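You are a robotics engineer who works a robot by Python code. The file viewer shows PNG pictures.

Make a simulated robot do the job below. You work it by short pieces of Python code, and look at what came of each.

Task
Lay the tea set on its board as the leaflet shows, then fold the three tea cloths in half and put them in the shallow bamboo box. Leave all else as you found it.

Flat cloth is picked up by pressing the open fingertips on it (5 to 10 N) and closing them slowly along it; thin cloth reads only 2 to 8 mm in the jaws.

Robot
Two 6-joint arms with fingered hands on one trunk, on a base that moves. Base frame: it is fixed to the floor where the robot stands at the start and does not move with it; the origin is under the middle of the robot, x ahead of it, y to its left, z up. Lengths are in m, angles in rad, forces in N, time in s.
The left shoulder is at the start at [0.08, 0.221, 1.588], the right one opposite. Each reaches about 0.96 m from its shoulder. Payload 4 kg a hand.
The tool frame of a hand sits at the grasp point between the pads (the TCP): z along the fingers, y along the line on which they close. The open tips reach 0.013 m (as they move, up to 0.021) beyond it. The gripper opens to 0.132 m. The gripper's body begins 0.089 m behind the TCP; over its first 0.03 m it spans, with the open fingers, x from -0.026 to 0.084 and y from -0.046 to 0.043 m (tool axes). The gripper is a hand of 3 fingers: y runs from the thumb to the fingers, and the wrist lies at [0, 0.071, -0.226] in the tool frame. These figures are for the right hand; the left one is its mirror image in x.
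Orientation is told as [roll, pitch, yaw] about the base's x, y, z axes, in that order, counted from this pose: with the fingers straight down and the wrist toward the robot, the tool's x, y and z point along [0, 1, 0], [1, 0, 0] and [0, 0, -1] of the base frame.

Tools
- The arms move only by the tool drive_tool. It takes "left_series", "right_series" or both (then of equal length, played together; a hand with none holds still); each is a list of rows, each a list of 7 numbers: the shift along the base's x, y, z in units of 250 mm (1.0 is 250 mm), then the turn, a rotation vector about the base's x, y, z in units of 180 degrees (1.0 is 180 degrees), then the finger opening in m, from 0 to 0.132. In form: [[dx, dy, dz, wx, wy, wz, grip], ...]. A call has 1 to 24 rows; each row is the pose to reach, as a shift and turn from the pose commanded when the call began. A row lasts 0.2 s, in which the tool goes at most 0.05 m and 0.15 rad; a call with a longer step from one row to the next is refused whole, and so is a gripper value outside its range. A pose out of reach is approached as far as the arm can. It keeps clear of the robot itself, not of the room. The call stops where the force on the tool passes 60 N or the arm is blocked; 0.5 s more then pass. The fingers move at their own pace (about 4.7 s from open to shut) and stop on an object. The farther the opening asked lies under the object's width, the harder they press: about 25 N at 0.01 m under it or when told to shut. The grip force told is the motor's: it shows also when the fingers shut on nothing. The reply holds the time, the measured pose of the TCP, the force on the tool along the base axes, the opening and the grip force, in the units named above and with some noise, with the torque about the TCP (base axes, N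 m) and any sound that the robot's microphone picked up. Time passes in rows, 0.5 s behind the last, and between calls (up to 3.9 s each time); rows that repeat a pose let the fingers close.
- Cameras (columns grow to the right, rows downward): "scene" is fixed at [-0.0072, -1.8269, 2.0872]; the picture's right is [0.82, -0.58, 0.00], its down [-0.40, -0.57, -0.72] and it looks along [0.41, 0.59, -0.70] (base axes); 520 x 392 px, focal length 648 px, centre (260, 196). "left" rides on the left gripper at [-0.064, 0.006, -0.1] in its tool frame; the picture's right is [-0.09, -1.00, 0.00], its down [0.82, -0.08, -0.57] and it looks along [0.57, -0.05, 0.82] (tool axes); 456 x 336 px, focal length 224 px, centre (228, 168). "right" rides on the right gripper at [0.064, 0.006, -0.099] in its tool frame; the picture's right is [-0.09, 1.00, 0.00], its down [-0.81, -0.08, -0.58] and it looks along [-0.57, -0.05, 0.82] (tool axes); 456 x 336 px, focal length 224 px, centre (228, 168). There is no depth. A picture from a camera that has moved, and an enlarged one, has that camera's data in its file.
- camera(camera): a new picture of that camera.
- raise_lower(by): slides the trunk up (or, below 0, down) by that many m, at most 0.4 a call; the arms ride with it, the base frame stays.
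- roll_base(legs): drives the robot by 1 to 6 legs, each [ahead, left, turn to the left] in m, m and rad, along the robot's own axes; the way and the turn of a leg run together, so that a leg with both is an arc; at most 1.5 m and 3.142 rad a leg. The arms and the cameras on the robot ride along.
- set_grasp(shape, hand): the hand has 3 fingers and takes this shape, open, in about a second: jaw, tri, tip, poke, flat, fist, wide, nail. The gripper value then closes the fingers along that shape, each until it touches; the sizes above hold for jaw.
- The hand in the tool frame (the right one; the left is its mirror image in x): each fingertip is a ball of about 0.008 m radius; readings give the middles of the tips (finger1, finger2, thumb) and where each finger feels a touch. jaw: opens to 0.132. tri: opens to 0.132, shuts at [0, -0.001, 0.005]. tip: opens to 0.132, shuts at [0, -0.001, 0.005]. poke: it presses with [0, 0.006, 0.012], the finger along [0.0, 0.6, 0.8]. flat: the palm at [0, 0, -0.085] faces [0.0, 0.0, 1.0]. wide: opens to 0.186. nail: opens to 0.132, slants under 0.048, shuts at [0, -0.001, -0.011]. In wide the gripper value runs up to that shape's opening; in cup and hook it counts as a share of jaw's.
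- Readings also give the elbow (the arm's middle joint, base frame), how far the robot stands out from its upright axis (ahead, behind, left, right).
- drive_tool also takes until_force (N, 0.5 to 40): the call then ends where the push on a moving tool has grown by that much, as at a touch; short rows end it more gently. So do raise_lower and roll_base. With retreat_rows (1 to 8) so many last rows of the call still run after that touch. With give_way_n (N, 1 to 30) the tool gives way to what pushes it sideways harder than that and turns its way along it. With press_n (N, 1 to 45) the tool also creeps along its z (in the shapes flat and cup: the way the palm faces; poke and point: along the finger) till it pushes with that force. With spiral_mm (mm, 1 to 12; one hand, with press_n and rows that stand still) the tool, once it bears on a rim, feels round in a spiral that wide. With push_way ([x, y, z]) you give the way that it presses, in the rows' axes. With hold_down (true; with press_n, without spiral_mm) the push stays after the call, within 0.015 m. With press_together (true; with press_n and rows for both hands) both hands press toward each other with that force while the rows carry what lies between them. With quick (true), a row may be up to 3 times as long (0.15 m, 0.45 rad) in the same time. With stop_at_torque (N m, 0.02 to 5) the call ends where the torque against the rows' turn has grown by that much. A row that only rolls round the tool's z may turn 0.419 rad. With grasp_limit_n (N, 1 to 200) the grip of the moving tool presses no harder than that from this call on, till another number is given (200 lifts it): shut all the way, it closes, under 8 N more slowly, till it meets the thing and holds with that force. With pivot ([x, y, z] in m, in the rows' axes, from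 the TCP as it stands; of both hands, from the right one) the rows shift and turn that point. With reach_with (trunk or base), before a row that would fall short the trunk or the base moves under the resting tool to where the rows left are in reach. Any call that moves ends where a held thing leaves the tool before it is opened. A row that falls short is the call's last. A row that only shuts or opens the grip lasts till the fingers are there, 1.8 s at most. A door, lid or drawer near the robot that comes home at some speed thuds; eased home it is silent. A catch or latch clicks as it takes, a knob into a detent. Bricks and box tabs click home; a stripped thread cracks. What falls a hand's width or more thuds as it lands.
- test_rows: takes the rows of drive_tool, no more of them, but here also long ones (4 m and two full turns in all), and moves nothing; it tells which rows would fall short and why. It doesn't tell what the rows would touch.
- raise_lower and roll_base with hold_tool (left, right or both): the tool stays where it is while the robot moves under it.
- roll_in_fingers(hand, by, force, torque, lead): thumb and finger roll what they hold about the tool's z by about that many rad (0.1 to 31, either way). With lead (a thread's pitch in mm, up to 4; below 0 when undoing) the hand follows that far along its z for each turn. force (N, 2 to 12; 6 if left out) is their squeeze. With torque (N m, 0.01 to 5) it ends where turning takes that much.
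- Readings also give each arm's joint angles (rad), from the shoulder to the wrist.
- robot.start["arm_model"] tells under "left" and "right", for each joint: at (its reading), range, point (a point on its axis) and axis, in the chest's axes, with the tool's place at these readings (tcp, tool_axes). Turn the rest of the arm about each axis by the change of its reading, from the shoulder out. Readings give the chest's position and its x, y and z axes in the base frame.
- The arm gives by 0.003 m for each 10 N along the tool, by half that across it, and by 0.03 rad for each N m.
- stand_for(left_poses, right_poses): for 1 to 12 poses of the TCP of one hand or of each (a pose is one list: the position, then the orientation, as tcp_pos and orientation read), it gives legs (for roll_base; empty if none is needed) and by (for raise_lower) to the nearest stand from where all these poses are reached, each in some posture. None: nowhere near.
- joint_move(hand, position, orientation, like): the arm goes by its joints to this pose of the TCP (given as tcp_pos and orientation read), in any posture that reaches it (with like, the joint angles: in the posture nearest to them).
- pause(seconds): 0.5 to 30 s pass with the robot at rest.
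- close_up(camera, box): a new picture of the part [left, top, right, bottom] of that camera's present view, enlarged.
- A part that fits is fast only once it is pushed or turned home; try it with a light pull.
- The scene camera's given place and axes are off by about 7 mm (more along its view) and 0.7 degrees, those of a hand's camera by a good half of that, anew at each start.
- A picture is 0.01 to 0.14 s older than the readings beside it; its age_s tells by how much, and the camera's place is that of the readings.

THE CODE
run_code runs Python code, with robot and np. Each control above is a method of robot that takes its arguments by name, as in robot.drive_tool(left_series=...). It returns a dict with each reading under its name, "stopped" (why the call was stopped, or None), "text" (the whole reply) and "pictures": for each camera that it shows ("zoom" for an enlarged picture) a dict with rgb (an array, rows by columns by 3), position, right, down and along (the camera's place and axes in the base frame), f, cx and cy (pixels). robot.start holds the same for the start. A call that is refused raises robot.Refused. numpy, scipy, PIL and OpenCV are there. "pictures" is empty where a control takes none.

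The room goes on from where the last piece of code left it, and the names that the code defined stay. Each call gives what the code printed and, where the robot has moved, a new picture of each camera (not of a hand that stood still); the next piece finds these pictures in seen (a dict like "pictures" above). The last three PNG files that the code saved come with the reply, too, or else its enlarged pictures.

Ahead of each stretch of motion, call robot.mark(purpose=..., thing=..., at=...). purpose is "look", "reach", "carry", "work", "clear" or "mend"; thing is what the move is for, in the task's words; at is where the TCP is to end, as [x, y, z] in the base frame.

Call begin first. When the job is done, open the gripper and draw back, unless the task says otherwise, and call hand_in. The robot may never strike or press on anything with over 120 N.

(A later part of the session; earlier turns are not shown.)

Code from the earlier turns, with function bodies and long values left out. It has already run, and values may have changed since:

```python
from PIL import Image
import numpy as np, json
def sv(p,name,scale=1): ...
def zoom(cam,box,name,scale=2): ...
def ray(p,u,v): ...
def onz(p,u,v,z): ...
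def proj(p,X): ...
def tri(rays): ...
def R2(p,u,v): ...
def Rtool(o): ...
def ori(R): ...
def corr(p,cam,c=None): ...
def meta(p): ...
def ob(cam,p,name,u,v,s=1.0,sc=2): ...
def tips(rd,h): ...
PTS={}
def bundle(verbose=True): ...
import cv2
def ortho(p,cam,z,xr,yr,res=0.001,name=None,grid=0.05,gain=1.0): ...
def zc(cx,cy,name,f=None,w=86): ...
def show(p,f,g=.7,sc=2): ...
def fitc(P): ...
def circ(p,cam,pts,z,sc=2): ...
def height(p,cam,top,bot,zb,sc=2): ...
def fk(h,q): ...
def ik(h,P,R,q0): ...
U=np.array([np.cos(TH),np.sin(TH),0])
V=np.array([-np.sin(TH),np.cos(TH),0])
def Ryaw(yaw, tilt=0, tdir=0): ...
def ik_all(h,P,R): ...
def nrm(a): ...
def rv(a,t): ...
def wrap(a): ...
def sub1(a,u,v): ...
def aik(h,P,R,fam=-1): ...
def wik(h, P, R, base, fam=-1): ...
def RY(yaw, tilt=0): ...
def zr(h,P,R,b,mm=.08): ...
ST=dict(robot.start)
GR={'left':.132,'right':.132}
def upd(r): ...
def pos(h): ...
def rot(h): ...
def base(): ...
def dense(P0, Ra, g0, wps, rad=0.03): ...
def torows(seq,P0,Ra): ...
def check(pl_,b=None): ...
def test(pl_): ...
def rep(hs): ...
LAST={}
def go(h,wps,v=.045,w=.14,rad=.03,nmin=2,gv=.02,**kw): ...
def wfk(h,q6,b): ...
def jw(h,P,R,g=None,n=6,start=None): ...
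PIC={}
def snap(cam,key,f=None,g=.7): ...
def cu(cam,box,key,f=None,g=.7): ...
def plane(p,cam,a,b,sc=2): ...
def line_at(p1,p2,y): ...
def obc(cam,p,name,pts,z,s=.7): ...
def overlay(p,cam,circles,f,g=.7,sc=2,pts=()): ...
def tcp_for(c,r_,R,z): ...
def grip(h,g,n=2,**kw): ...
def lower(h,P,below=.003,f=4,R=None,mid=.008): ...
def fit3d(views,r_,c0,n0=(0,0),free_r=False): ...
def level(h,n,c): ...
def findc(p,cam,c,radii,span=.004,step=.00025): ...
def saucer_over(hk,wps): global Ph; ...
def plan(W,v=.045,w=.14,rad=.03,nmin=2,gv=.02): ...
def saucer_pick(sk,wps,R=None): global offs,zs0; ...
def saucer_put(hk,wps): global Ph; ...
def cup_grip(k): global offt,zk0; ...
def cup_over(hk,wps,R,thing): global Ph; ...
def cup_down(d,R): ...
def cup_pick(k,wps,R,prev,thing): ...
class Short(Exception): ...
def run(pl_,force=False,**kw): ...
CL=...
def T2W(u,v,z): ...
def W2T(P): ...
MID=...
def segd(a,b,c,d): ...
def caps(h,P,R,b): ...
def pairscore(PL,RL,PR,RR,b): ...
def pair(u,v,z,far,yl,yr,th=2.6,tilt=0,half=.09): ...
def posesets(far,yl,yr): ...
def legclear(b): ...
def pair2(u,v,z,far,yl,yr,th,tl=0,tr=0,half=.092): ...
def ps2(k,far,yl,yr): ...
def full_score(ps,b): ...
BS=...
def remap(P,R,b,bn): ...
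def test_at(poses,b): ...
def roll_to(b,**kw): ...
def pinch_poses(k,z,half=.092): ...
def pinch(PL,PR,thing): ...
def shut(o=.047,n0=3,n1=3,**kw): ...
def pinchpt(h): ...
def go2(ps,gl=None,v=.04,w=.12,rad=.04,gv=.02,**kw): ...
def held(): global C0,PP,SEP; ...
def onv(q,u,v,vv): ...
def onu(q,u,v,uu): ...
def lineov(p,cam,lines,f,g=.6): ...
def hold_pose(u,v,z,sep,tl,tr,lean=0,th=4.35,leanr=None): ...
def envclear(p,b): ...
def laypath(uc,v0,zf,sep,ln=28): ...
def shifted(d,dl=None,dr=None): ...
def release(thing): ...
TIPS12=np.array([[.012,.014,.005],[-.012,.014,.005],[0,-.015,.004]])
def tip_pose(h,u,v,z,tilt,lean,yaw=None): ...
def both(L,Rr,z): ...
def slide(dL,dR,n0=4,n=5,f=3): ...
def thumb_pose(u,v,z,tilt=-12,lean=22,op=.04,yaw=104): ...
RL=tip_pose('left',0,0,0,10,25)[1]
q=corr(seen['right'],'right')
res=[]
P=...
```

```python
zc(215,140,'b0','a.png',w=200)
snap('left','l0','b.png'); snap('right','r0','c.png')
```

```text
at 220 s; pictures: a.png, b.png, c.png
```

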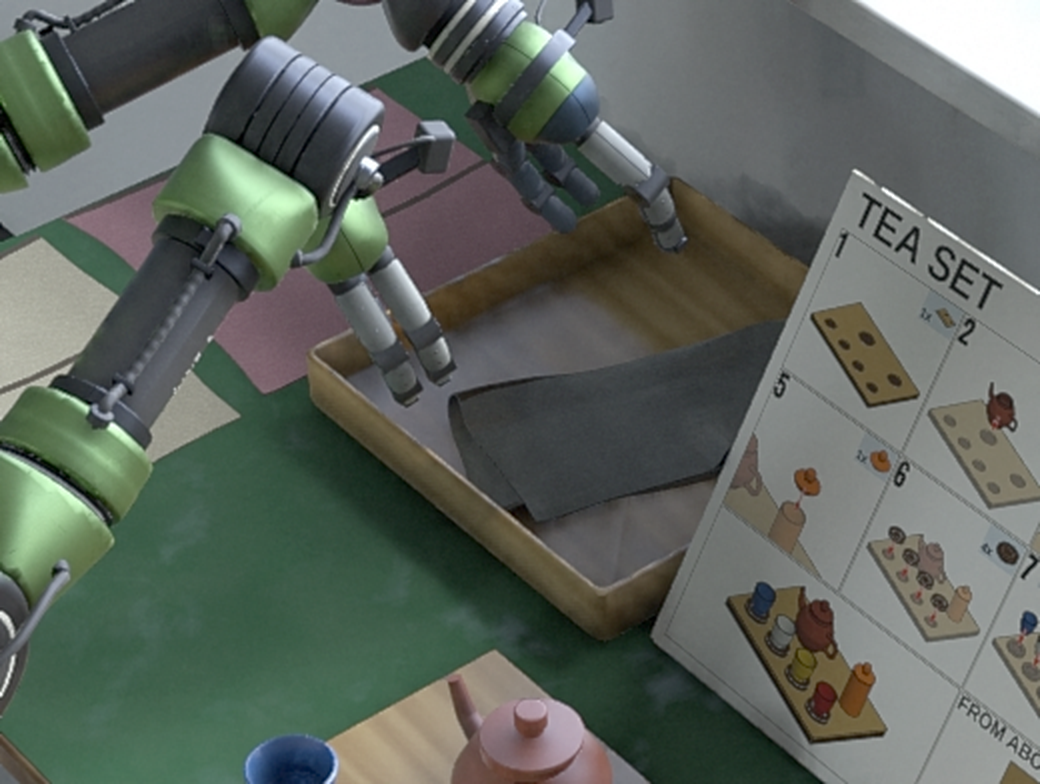

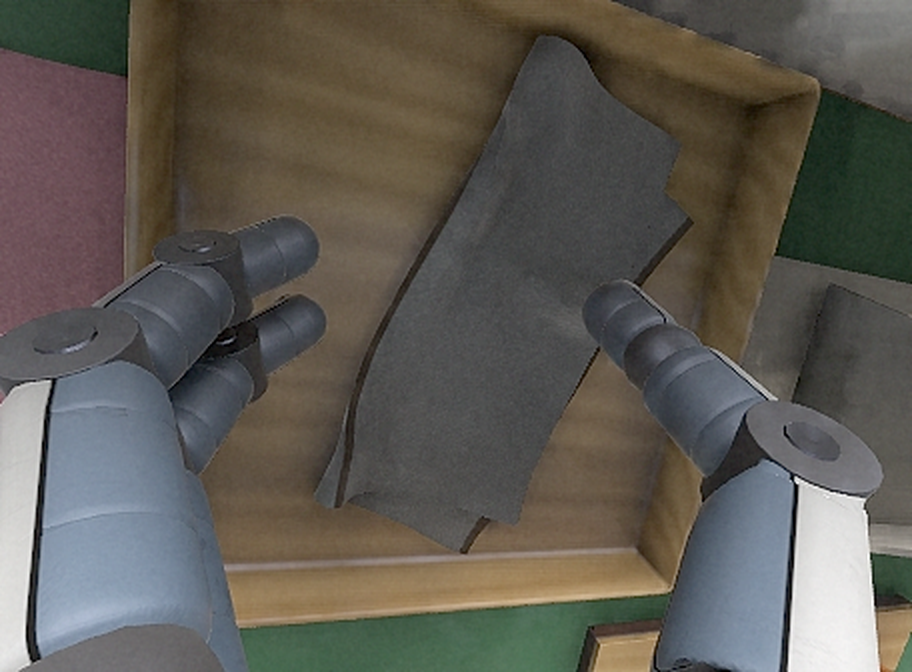

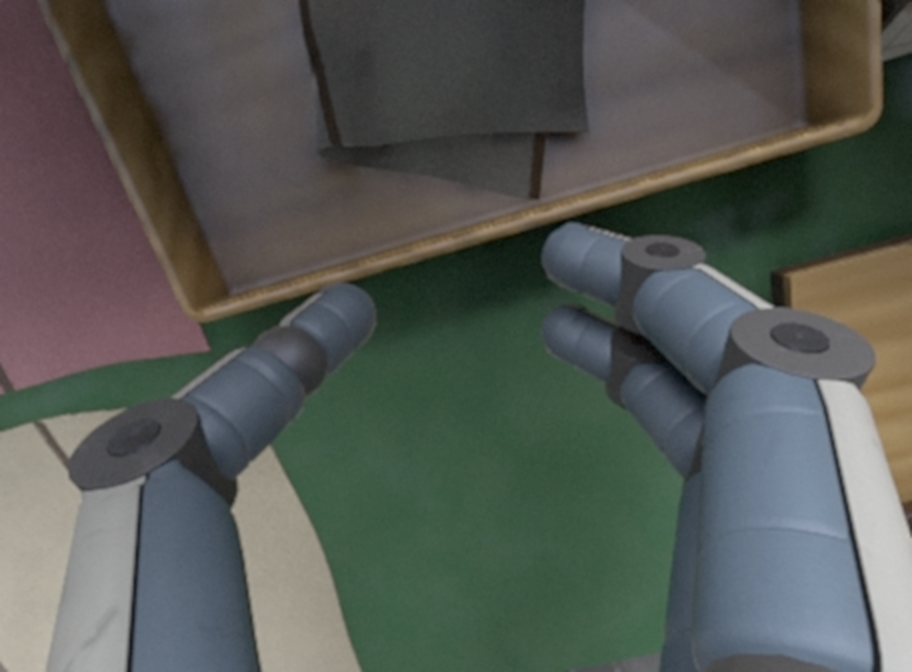

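```python
ortho(PIC['l0'],'left',.746,(.72,1.10),(-.66,-.30),res=.0005,name='a.png',grid=.05,gain=1.6)
b=base()
for ln in (22,24,26,28):
  for yl in (90,95,104):
    L0=thumb_pose(.945,-.626,.755,-12,ln,.08,yl); L1=thumb_pose(.978,-.612,.755,-12,ln,.08,yl)
    for yr,tr in ((-85,-4),(-96,-8)):
        Rr=tip_pose('right',.766,-.558,.755,tr,18,yr)
        o0=envclear((L0[0],L0[1],*Rr),b); o1=envclear((L1[0],L1[1],*Rr),b)
        print(ln,yl,yr,o0[0]['left'],o1[0]['left'],o0[0]['right'],o0[1],o1[1],L0[2][:2,2].round(3))
```

```text
22 90 -85 [0.276 0.073 0.033 0.024] [-0.155  0.047  0.059  0.035] [0.638 0.212 0.08  0.019] 0.026 0.053 [0.016 0.025]
22 90 -96 [0.276 0.073 0.033 0.024] [-0.155  0.047  0.059  0.035] [0.736 0.212 0.073 0.014] 0.021 0.051 [0.016 0.025]
22 95 -85 [0.35  0.076 0.032 0.024] [-0.098  0.052  0.058  0.035] [0.638 0.212 0.08  0.019] 0.02 0.046 [0.013 0.022]
22 95 -96 [0.35  0.076 0.032 0.024] [-0.098  0.052  0.058  0.035] [0.736 0.212 0.073 0.014] 0.015 0.045 [0.013 0.022]
22 104 -85 [0.442 0.084 0.029 0.023] [0.202 0.061 0.054 0.035] [0.638 0.212 0.08  0.019] 0.01 0.033 [0.007 0.016]
22 104 -96 [0.442 0.084 0.029 0.023] [0.202 0.061 0.054 0.035] [0.736 0.212 0.073 0.014] 0.004 0.033 [0.007 0.016]
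24 90 -85 [0.338 0.075 0.032 0.023] [-0.108  0.052  0.057  0.035] [0.638 0.212 0.08  0.019] 0.021 0.046 [0.016 0.025]
24 90 -96 [0.338 0.075 0.032 0.023] [-0.108  0.052  0.057  0.035] [0.736 0.212 0.073 0.014] 0.015 0.045 [0.016 0.025]
24 95 -85 [0.4   0.079 0.031 0.023] [0.105 0.056 0.056 0.035] [0.638 0.212 0.08  0.019] 0.015 0.039 [0.012 0.022]
24 95 -96 [0.4   0.079 0.031 0.023] [0.105 0.056 0.056 0.035] [0.736 0.212 0.073 0.014] 0.009 0.039 [0.012 0.022]
24 104 -85 [0.477 0.087 0.028 0.023] [0.266 0.066 0.052 0.034] [0.638 0.212 0.08  0.019] 0.002 0.026 [0.005 0.016]
24 104 -96 [0.477 0.087 0.028 0.023] [0.266 0.066 0.052 0.034] [0.736 0.212 0.073 0.014] -0.002 0.026 [0.005 0.016]
26 90 -85 [0.39  0.078 0.031 0.023] [0.076 0.056 0.056 0.034] [0.638 0.212 0.08  0.019] 0.015 0.04 [0.015 0.025]
26 90 -96 [0.39  0.078 0.031 0.023] [0.076 0.056 0.056 0.034] [0.736 0.212 0.073 0.014] 0.009 0.039 [0.015 0.025]
26 95 -85 [0.441 0.082 0.029 0.023] [0.198 0.061 0.054 0.034] [0.638 0.212 0.08  0.019] 0.009 0.032 [0.011 0.022]
26 95 -96 [0.441 0.082 0.029 0.023] [0.198 0.061 0.054 0.034] [0.736 0.212 0.073 0.014] 0.003 0.033 [0.011 0.022]
26 104 -85 [0.507 0.091 0.027 0.022] [0.315 0.069 0.051 0.034] [0.638 0.212 0.08  0.019] -0.007 0.02 [0.004 0.015]
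26 104 -96 [0.507 0.091 0.027 0.022] [0.315 0.069 0.051 0.034] [0.736 0.212 0.073 0.014] -0.008 0.02 [0.004 0.015]
28 90 -85 [0.433 0.081 0.029 0.022] [0.181 0.061 0.054 0.034] [0.638 0.212 0.08  0.019] 0.01 0.033 [0.015 0.026]
28 90 -96 [0.433 0.081 0.029 0.022] [0.181 0.061 0.054 0.034] [0.736 0.212 0.073 0.014] 0.003 0.033 [0.015 0.026]
28 95 -85 [0.476 0.085 0.028 0.022] [0.263 0.064 0.053 0.034] [0.638 0.212 0.08  0.019] 0.003 0.026 [0.011 0.022]
28 95 -96 [0.476 0.085 0.028 0.022] [0.263 0.064 0.053 0.034] [0.736 0.212 0.073 0.014] -0.003 0.026 [0.011 0.022]
28 104 -85 [0.532 0.094 0.026 0.022] [0.354 0.072 0.05  0.033] [0.638 0.212 0.08  0.019] -0.015 0.012 [0.003 0.015]
28 104 -96 [0.532 0.094 0.026 0.022] [0.354 0.072 0.05  0.033] [0.736 0.212 0.073 0.014] -0.014 0.013 [0.003 0.015]
at 220 s; pictures: a.png
```

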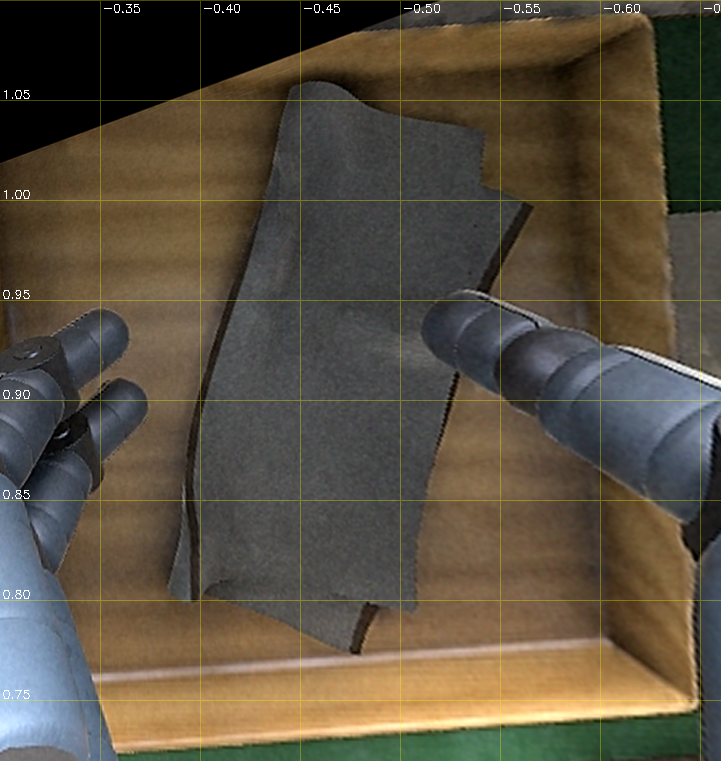

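```python
L0=thumb_pose(.945,-.626,.757,-12,26,.08,95); Rr=tip_pose('right',.767,-.559,.757,-4,18,-85)
up=np.array([0,0,1.])
robot.mark(purpose='mend',thing='grey tea cloth',at=list(L0[0]))
hi=(L0[0]+up*.045+V*.01,L0[1],Rr[0]+up*.05,Rr[1]); lo=(L0[0]+up*.002,L0[1],Rr[0]+up*.002,Rr[1])
p=plan({'left':[(hi[0],hi[1],.08),(lo[0],lo[1],.08)],'right':[(hi[2],hi[3],.012),(lo[2],lo[3],.012)]},[.035,.016],.12,.03,2,.008); check(p); r=run(p)
for h in ('left','right'): print(h,np.round([W2T(t) for t in tips(ST,h)],4))
pl=snap('left','l1'); pr=snap('right','r1')
def foot(h):
    t=np.array(tips(ST,h)); t=t[t[:,2].argmin()].copy(); t[2]=.746; return t
overlay(pl,'left',[],'a.png',pts=[foot('left')]); overlay(pr,'right',[],'b.png',pts=[foot('right')])
```

```text
left rows 9 min margin 0.46 at 8 q [-0.35  0.67  0.76  0.24 -0.81  1.94] max dq 0.16 elbow z 0.99
right rows 9 min margin 0.54 at 4 q [-0.3   0.24  1.56  0.75 -1.47  1.56] max dq 0.10 elbow z 0.97
left t 222.2 pos [ 0.9793 -0.5066  0.7714] ori [-26.7 -10.6 100.3] F [-0.6, -0.9, 0.7] T [0.12, 0.01, 0.09] w 0.0806 gf 0.0 stop None
right t 222.2 pos [ 0.8144 -0.485   0.7686] ori [ 18.    3.6 -83.5] F [-1.0, -0.3, -0.3] T [0.07, -0.17, -0.03] w 0.0121 gf 0.0 stop None
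left [[ 0.9459 -0.5313  0.7814]
 [ 0.9241 -0.5313  0.771 ]
 [ 0.9445 -0.6259  0.7587]]
right [[ 0.7893 -0.5583  0.7663]
 [ 0.7666 -0.5592  0.7594]
 [ 0.7762 -0.5304  0.7656]]
at 222 s; pictures: scene, right, left, a.png, b.png
```

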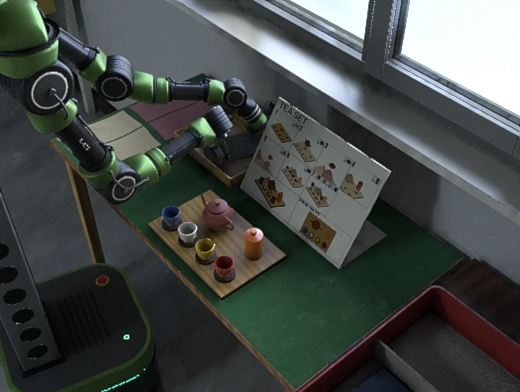

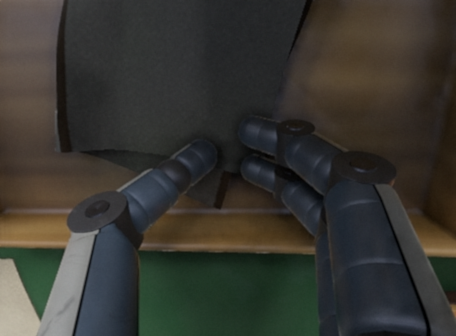

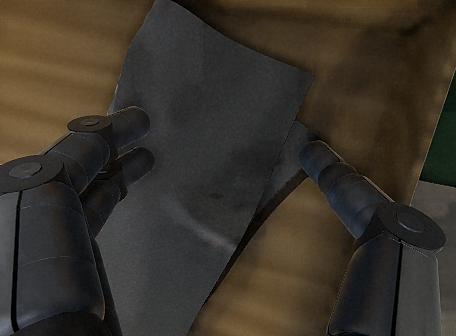

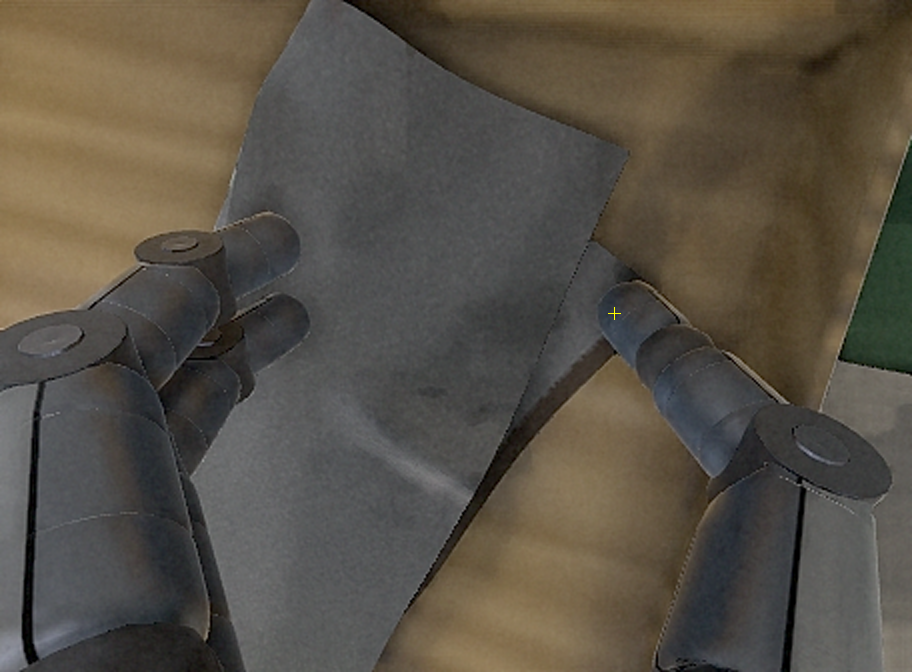

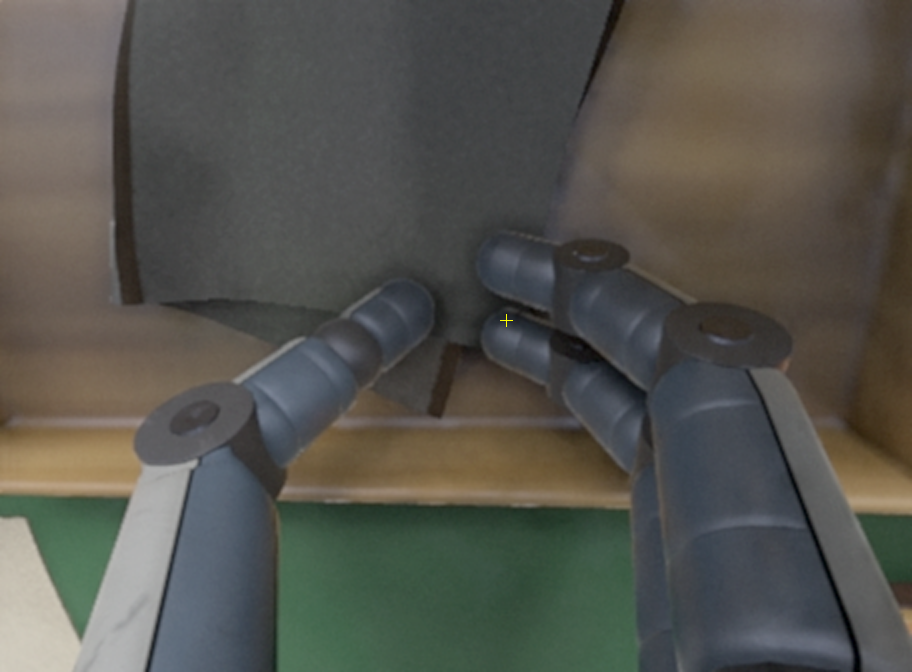

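```python
robot.mark(purpose='mend',thing='grey tea cloth',at=list(pos('left')+U*.033+V*.005))
r=slide((.033,.005),(0,0),n0=5,n=6,f=5)
for h in ('left','right'): print(h,np.round([W2T(t) for t in tips(ST,h)],4))
pl=snap('left','l2','a.png'); pr=snap('right','r2','b.png')
```

```text
left t 225.0 pos [ 1.0128 -0.5004  0.7683] ori [-26.7 -10.1 100.2] F [-3.0, -1.5, 4.8] T [-0.11, -0.11, 0.01] w 0.08 gf 0.2 stop None
right t 225.0 pos [ 0.8145 -0.485   0.7641] ori [ 18.1   3.5 -83.5] F [-1.3, 0.3, 6.0] T [-0.09, -0.05, -0.05] w 0.0118 gf 0.2 stop None
left [[ 0.9799 -0.5276  0.7779]
 [ 0.9581 -0.5276  0.7674]
 [ 0.9783 -0.6223  0.756 ]]
right [[ 0.7894 -0.5584  0.7619]
 [ 0.7665 -0.5576  0.7546]
 [ 0.7763 -0.5304  0.7611]]
at 225 s; pictures: scene, right, left, a.png, b.png
```

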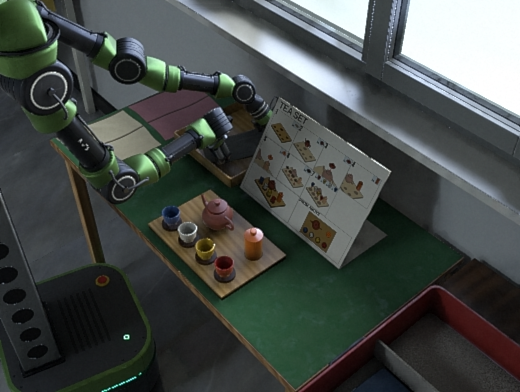

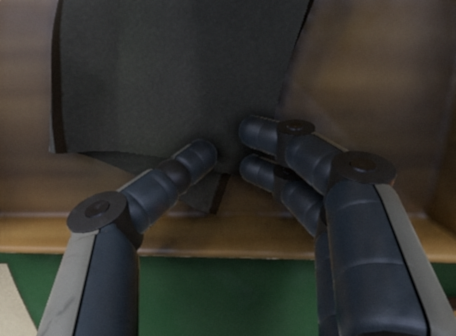

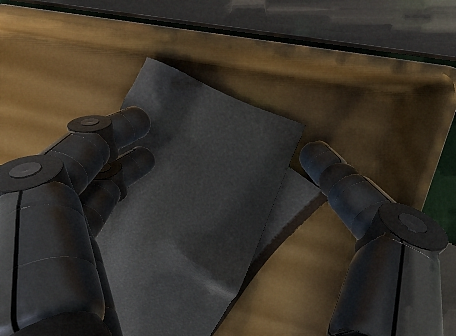

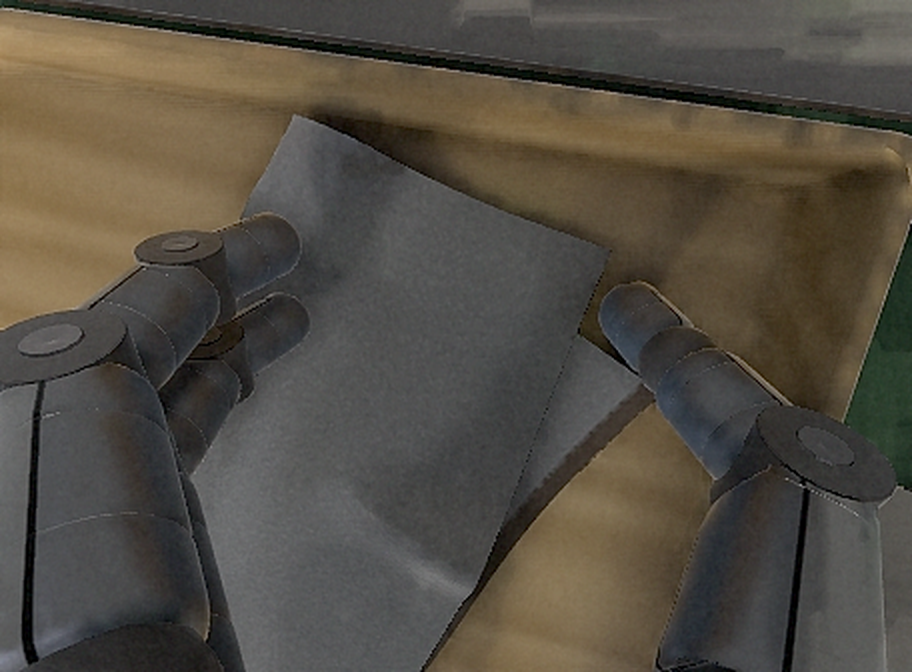

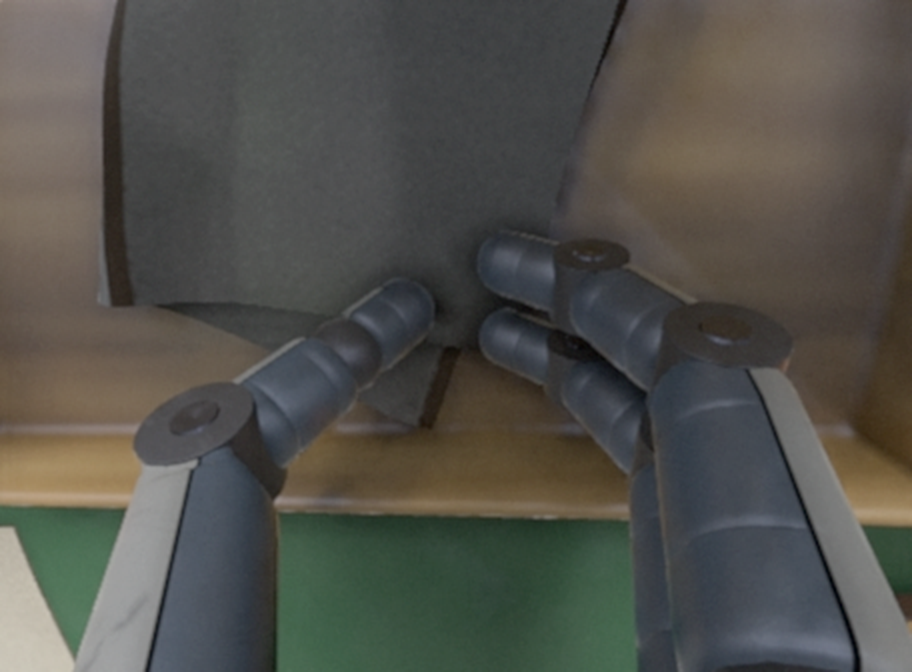

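```python
def tp(key,cam,u,v,z=.747,sc=2): return np.round(W2T(onz(corr(PIC[key],cam),u/sc,v/sc,z)),4)
print('before: topFar',tp('l1','left',629,152),'bot edge meets top',tp('l1','left',594,242),'bot corner~',tp('l1','left',648,288),'stripe',tp('l1','left',613,357))
print('after : topFar',tp('l2','left',613,250),'bot edge meets top',tp('l2','left',579,334),'bot corner~',tp('l2','left',665,392),'fold far',tp('l2','left',296,115,.755))
print('before: botNear',tp('r1','right',441,416),'meets',tp('r1','right',459,345),'foldnear',tp('r1','right',112,302))
print('after : botNear',tp('r2','right',431,428),'meets',tp('r2','right',461,350),'foldnear',tp('r2','right',99,305))
print([l for l in LAST['r']['text'].split('\n') if 'touch' in l])
ortho(PIC['l2'],'left',.747,(.88,1.08),(-.62,-.40),res=.0003,name='a.png',grid=.02,gain=2)
ortho(PIC['r2'],'right',.747,(.74,.92),(-.56,-.36),res=.0003,name='b.png',grid=.02,gain=2)
```

```text
before: topFar [ 0.9906 -0.6189  0.747 ] bot edge meets top [ 0.9642 -0.6149  0.747 ] bot corner~ [ 0.9538 -0.6332  0.747 ] stripe [ 0.9314 -0.6282  0.747 ]
after : topFar [ 0.9965 -0.6167  0.747 ] bot edge meets top [ 0.9705 -0.6126  0.747 ] bot corner~ [ 0.9583 -0.6409  0.747 ] fold far [ 1.0181 -0.5199  0.755 ]
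before: botNear [ 0.7341 -0.5366  0.747 ] meets [ 0.7593 -0.544   0.747 ] foldnear [ 0.7769 -0.4278  0.747 ]
after : botNear [ 0.7321 -0.5337  0.747 ] meets [ 0.7592 -0.545   0.747 ] foldnear [ 0.777  -0.4273  0.747 ]
['left_touch: [-, -, [0.0047, -0.054, 0.0136]]', 'right_touch: [-, [-0.0158, 0.0119, 0.0136], -]']
at 225 s; pictures: a.png, b.png
```

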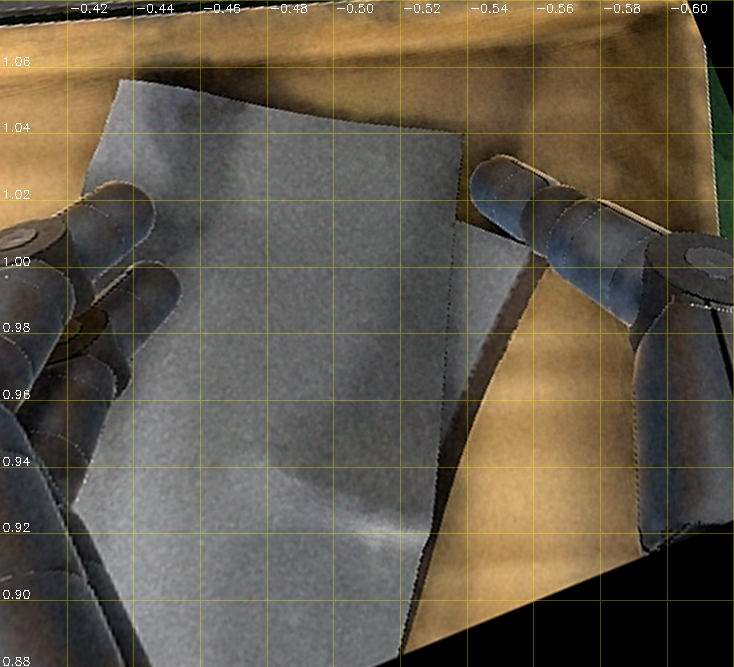

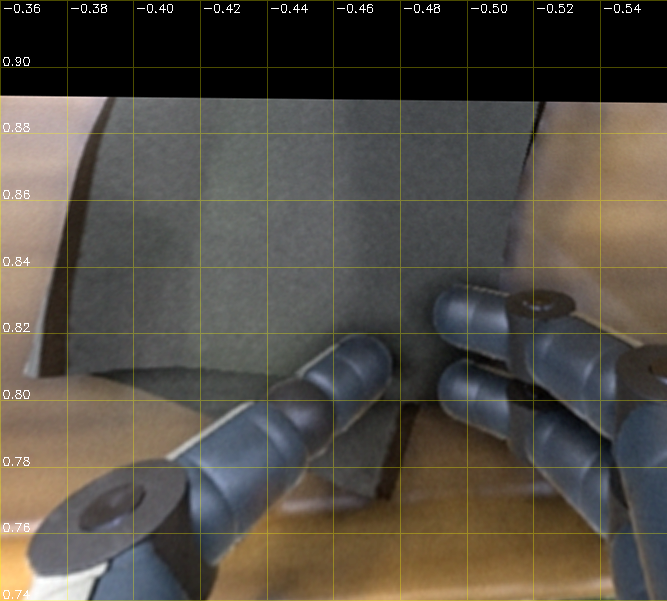

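```python
L0=thumb_pose(.949,-.6245,.757,-12,26,.08,95); Rr=tip_pose('right',.7635,-.5625,.757,-4,18,-85)
robot.mark(purpose='mend',thing='grey tea cloth',at=list(L0[0]))
a=(pos('left')+up*.014-U*.003,L0[1],pos('right')+up*.008,Rr[1])
b_=(L0[0]+up*.012,L0[1],Rr[0]+up*.005,Rr[1]); c=(L0[0]+up*.001,L0[1],Rr[0]+up*.0,Rr[1])
r=go2([a,b_,c],v=.012,rad=.006)
for h in ('left','right'): print(h,np.round([W2T(t) for t in tips(ST,h)],4))
r=upd(robot.drive_tool(right_series=[[0,0,0,0,0,0,GR['right']]]*5,press_n=2,hold_down=True,push_way=[0,0,-1])); rep(['left','right'])
print([l for l in r['text'].split('\n') if any(w in l for w in('touch','press','push','mean'))])
for h in ('left','right'): print(h,np.round([W2T(t) for t in tips(ST,h)],4))
pl=snap('left','l3'); pr=snap('right','r3')
overlay(pl,'left',[],'a.png',pts=[foot('left')]); overlay(pr,'right',[],'b.png',pts=[foot('right')])
```

```text
left rows 6 min margin 0.17 at 0 q [-0.32  0.83  0.47  0.32 -0.69  1.83] max dq 0.12 elbow z 1.07
right rows 6 min margin 0.62 at 3 q [-0.28  0.24  1.43  0.77 -1.39  1.45] max dq 0.01 elbow z 0.98
left t 226.6 pos [ 0.9824 -0.5034  0.7691] ori [-26.6 -10.9 100.2] F [-1.1, -1.5, 2.9] T [0.1, 0.02, 0.12] w 0.0797 gf 0.1 stop None
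right t 226.6 pos [ 0.8122 -0.4887  0.7645] ori [ 17.9   3.5 -84. ] F [-0.7, -0.4, 1.9] T [-0.03, -0.11, -0.01] w 0.0121 gf 0.1 stop None
left [[ 0.9494 -0.5284  0.7793]
 [ 0.9275 -0.5283  0.7689]
 [ 0.9478 -0.6228  0.7561]]
right [[ 0.7867 -0.562   0.7622]
 [ 0.764  -0.5626  0.7554]
 [ 0.7738 -0.5339  0.7615]]
left t 227.8 pos [ 0.9825 -0.5032  0.7689] ori [-26.6 -10.8 100.2] F [-1.5, -1.7, 3.5] T [0.03, 0.01, 0.09] w 0.0797 gf 0.1 stop None
right t 227.8 pos [ 0.8122 -0.4885  0.7638] ori [ 17.9   3.5 -84. ] F [-0.9, 0.3, 1.2] T [-0.07, -0.1, -0.05] w 0.013 gf 0.0 stop None
['left_mean force: [-1.53, -1.67, 3.55]', 'left_touch: [-, -, [0.0052, -0.0538, 0.0131]]', 'right_mean force: [-0.72, -0.19, 1.58]', 'right_still pressing with: 2']
left [[ 0.9495 -0.5282  0.7791]
 [ 0.9276 -0.5281  0.7687]
 [ 0.9479 -0.6227  0.756 ]]
right [[ 0.7867 -0.5618  0.7615]
 [ 0.764  -0.5624  0.7547]
 [ 0.7739 -0.5337  0.7608]]
at 228 s; pictures: scene, right, left, a.png, b.png
```

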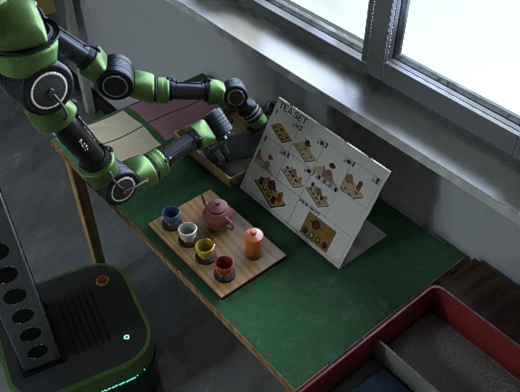

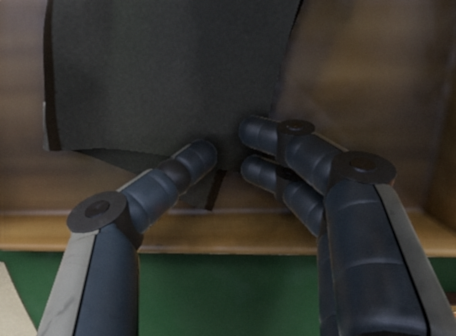

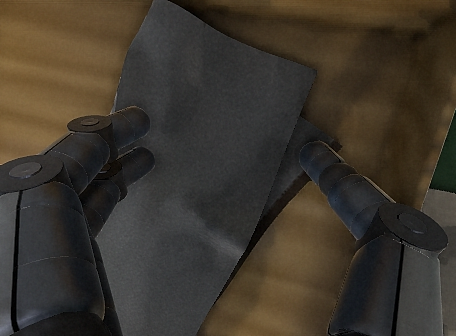

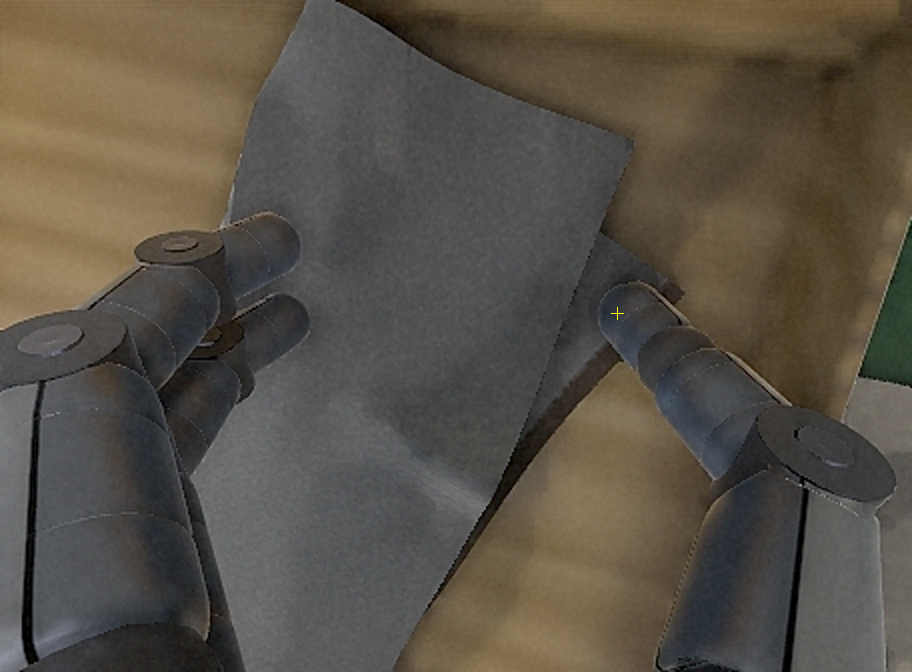

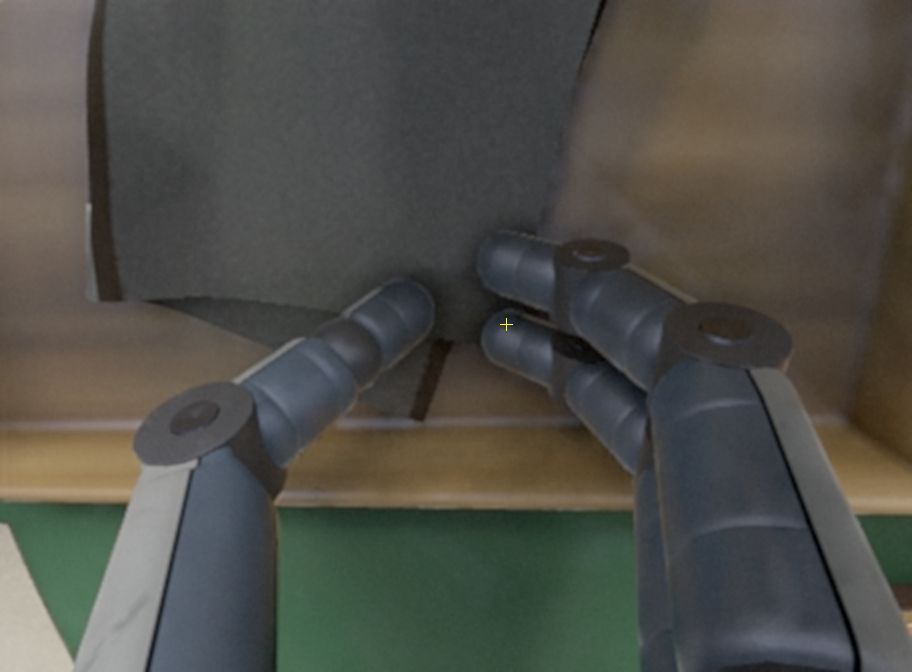

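```python
robot.mark(purpose='mend',thing='grey tea cloth',at=list(pos('left')+U*.031+V*.012))
r=slide((.031,.012),None,n0=3,n=8,f=8)
print([l for l in r['text'].split('\n') if any(w in l for w in('touch','press','push','mean','short'))])
for h in ('left','right'): print(h,np.round([W2T(t) for t in tips(ST,h)],4))
pl=snap('left','l4','a.png'); pr=snap('right','r4','b.png')
```

```text
left t 230.7 pos [ 1.013  -0.4901  0.7686] ori [-26.6 -10.4 100. ] F [-3.5, -2.6, 6.5] T [-0.17, -0.13, -0.03] w 0.0803 gf 0.0 stop None
right t 230.7 pos [ 0.8119 -0.4885  0.7643] ori [ 17.9   3.5 -84. ] F [-0.8, 0.5, 2.5] T [-0.07, -0.06, -0.03] w 0.0118 gf 0.0 stop None
['left_touch: [-, -, [0.0049, -0.0545, 0.0128]]', 'right_still pressing with: 2', 'right_touch: [-, [-0.0159, 0.012, 0.0147], -]']
left [[ 0.9811 -0.5174  0.7784]
 [ 0.9592 -0.5173  0.768 ]
 [ 0.9791 -0.612   0.7561]]
right [[ 0.7864 -0.5618  0.762 ]
 [ 0.7637 -0.5624  0.7552]
 [ 0.7736 -0.5337  0.7613]]
at 231 s; pictures: scene, left, a.png, b.png
```

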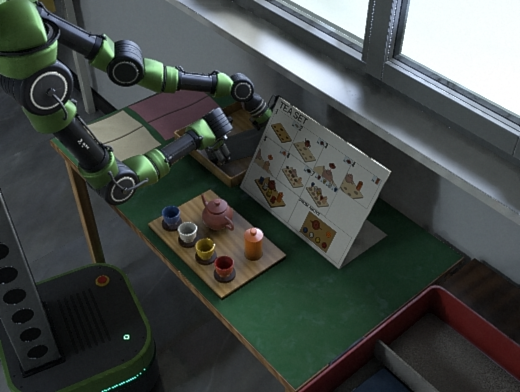

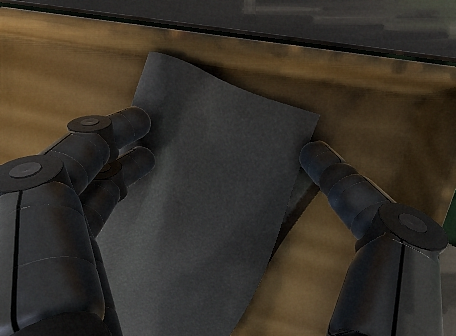

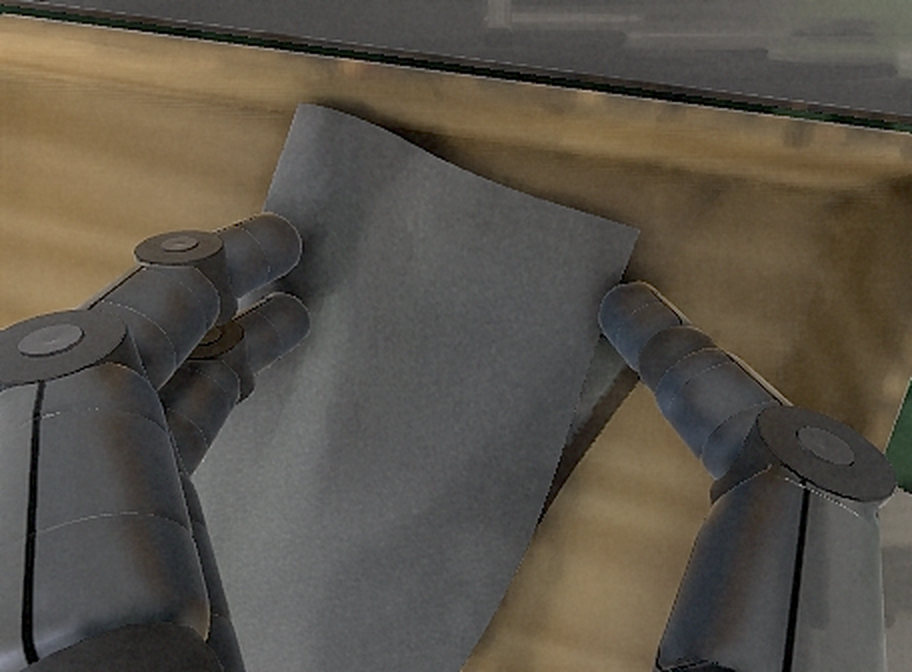

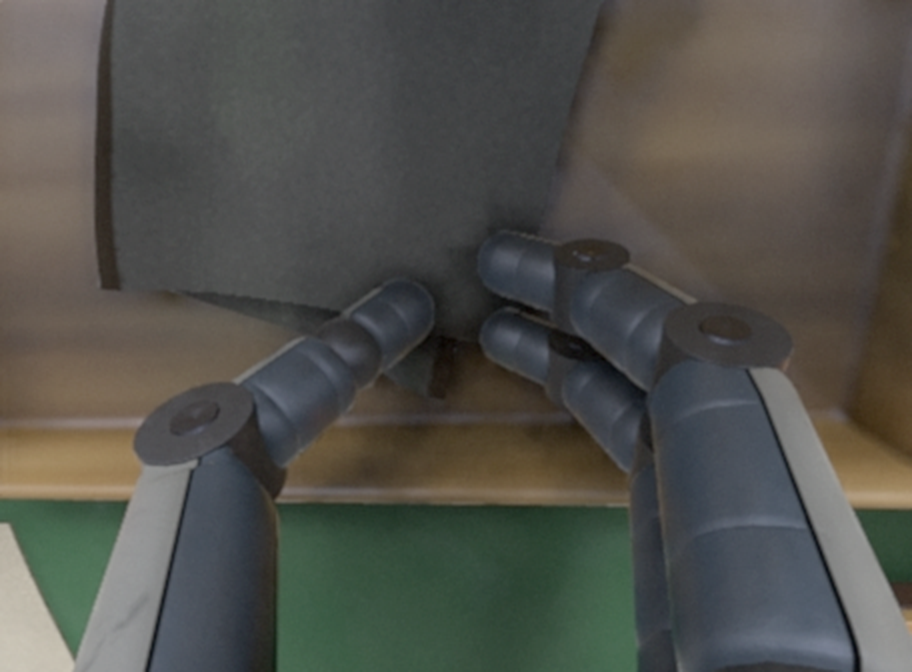

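```python
print('topFar',tp('l4','left',639,230),'stripe',tp('l4','left',640,380),tp('l4','left',540,525),'botNear',tp('r4','right',445,400))
print(list(PIC.keys()))
for k,p in PIC.items():
    P=W2T(np.array(p['position']))
    if .35<P[0]<.8 and -.6<P[1]<-.4: print(k,P.round(3),np.round(p['along'],2),p['f'])
print({n:W2T(PTS[n]).round(4) for k in CL for n in CL[k]})
print({k:[W2T(x).round(4) for x in MID[k]] for k in MID})
```

```text
topFar [ 1.0039 -0.6123  0.747 ] stripe [ 0.961  -0.6227  0.747 ] [ 0.9075 -0.6035  0.747 ] botNear [ 0.7393 -0.5419  0.747 ]
['r1', 'r1a', 's1a', 's1b', 'r2', 'l2', 'r2a', 'r2b', 's2a', 'l2a', 'r3', 'l3', 'r3a', 'r4a', 'r5a', 'r5', 'r6a', 'r7a', 'r8a', 'r9a', 'r10a', 'r11a', 'r12a', 'r13a', 'r14a', 'r15a', 'r16a', 'r17a', 'ov', 'r18', 'dn', 'pk', 'cb', 'done1', 'gl0', 'gr0', 'gl1', 'gr1', 'gl2', 'gr2', 'gl3', 'gr3', 'gl3a', 'gr3a', 'gl4', 'gr4', 'gl4a', 'gl6', 'gr6', 'gl7', 'gr7', 'gl7a', 'gl8', 'gl8a', 'gr8a', 'gl9', 'gl9a', 'gr9a', 'gl10', 'gl10a', 'gl11', 'gl11a', 'gl12', 'gl12a', 'gl13', 'gl13a', 'l0', 'r0', 'l1', 'l4', 'r4']
gl0 [ 0.72  -0.48   0.874] [-0.55 -0.19 -0.82] 223.6
gr0 [ 0.535 -0.511  0.874] [-0.56  0.12 -0.82] 223.6
gl1 [ 0.72  -0.484  0.854] [-0.55 -0.18 -0.82] 375.7
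gr1 [ 0.536 -0.511  0.855] [-0.57  0.11 -0.82] 375.7
gl2 [ 0.72  -0.482  0.852] [-0.55 -0.18 -0.82] 375.7
gr2 [ 0.536 -0.511  0.853] [-0.56  0.11 -0.82] 375.7
gl3 [ 0.719 -0.474  1.   ] [-0.53 -0.31 -0.79] 223.6
gr3 [ 0.536 -0.503  1.003] [-0.57  0.11 -0.82] 223.6
gl3a [ 0.719 -0.474  1.   ] [-0.53 -0.31 -0.79] 679.9
gr3a [ 0.536 -0.503  1.003] [-0.57  0.11 -0.82] 326.7
gr4 [ 0.78  -0.474  1.043] [-0.1  -0.03 -0.99] 223.6
r0 [ 0.743 -0.499  0.976] [-0.28  0.06 -0.96] 223.6
{'beigeNL': array([ 0.437 , -0.0993,  0.7422]), 'beigefar': array([ 0.6885, -0.1071,  0.742 ]), 'beigeFR': array([ 0.683 , -0.3545,  0.7423]), 'beigeNR': array([ 0.431 , -0.3447,  0.742 ]), 'pinknear': array([ 0.7115, -0.1001,  0.742 ]), 'pinkFL': array([ 0.9638, -0.1073,  0.7421]), 'pinkFR': array([ 0.9585, -0.3563,  0.742 ]), 'pinkNR': array([ 0.7054, -0.3471,  0.7423]), 'greyNL': array([ 0.4351, -0.3633,  0.742 ]), 'greyFL': array([ 0.6875, -0.3721,  0.7421]), 'greyFR': array([ 0.6821, -0.6189,  0.742 ]), 'greycorner': array([ 0.4318, -0.6119,  0.7422])}
{'beige': [array([ 0.4398, -0.2261,  0.7422]), array([ 0.6929, -0.2315,  0.7421])], 'pink': [array([ 0.7141, -0.2265,  0.7422]), array([ 0.9678, -0.2323,  0.7421])], 'grey': [array([ 0.4394, -0.4914,  0.7421]), array([ 0.6926, -0.4957,  0.742 ])]}
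at 231 s; pictures: none, as the robot has not moved
```

```python
def tile(keys,f,g=.6,sc=1.0):
    ims=[np.clip(255*(np.asarray(PIC[k]['rgb'])/255.)**g,0,255).astype('uint8') for k in keys]
    ims=[cv2.resize(i,(int(456*sc),int(336*sc)),interpolation=cv2.INTER_CUBIC) for i in ims]
    rows=[np.hstack(ims[i:i+2]) for i in range(0,len(ims),2)]
    Image.fromarray(np.vstack(rows)).save(f)
tile(['gl0','gr0','gl1','gr1','gl2','gr2'],'a.png',sc=1.2); tile(['gl3','gr3','gl3a','gr3a'],'b.png',sc=1.2)
```

```text
at 231 s; pictures: a.png, b.png
```

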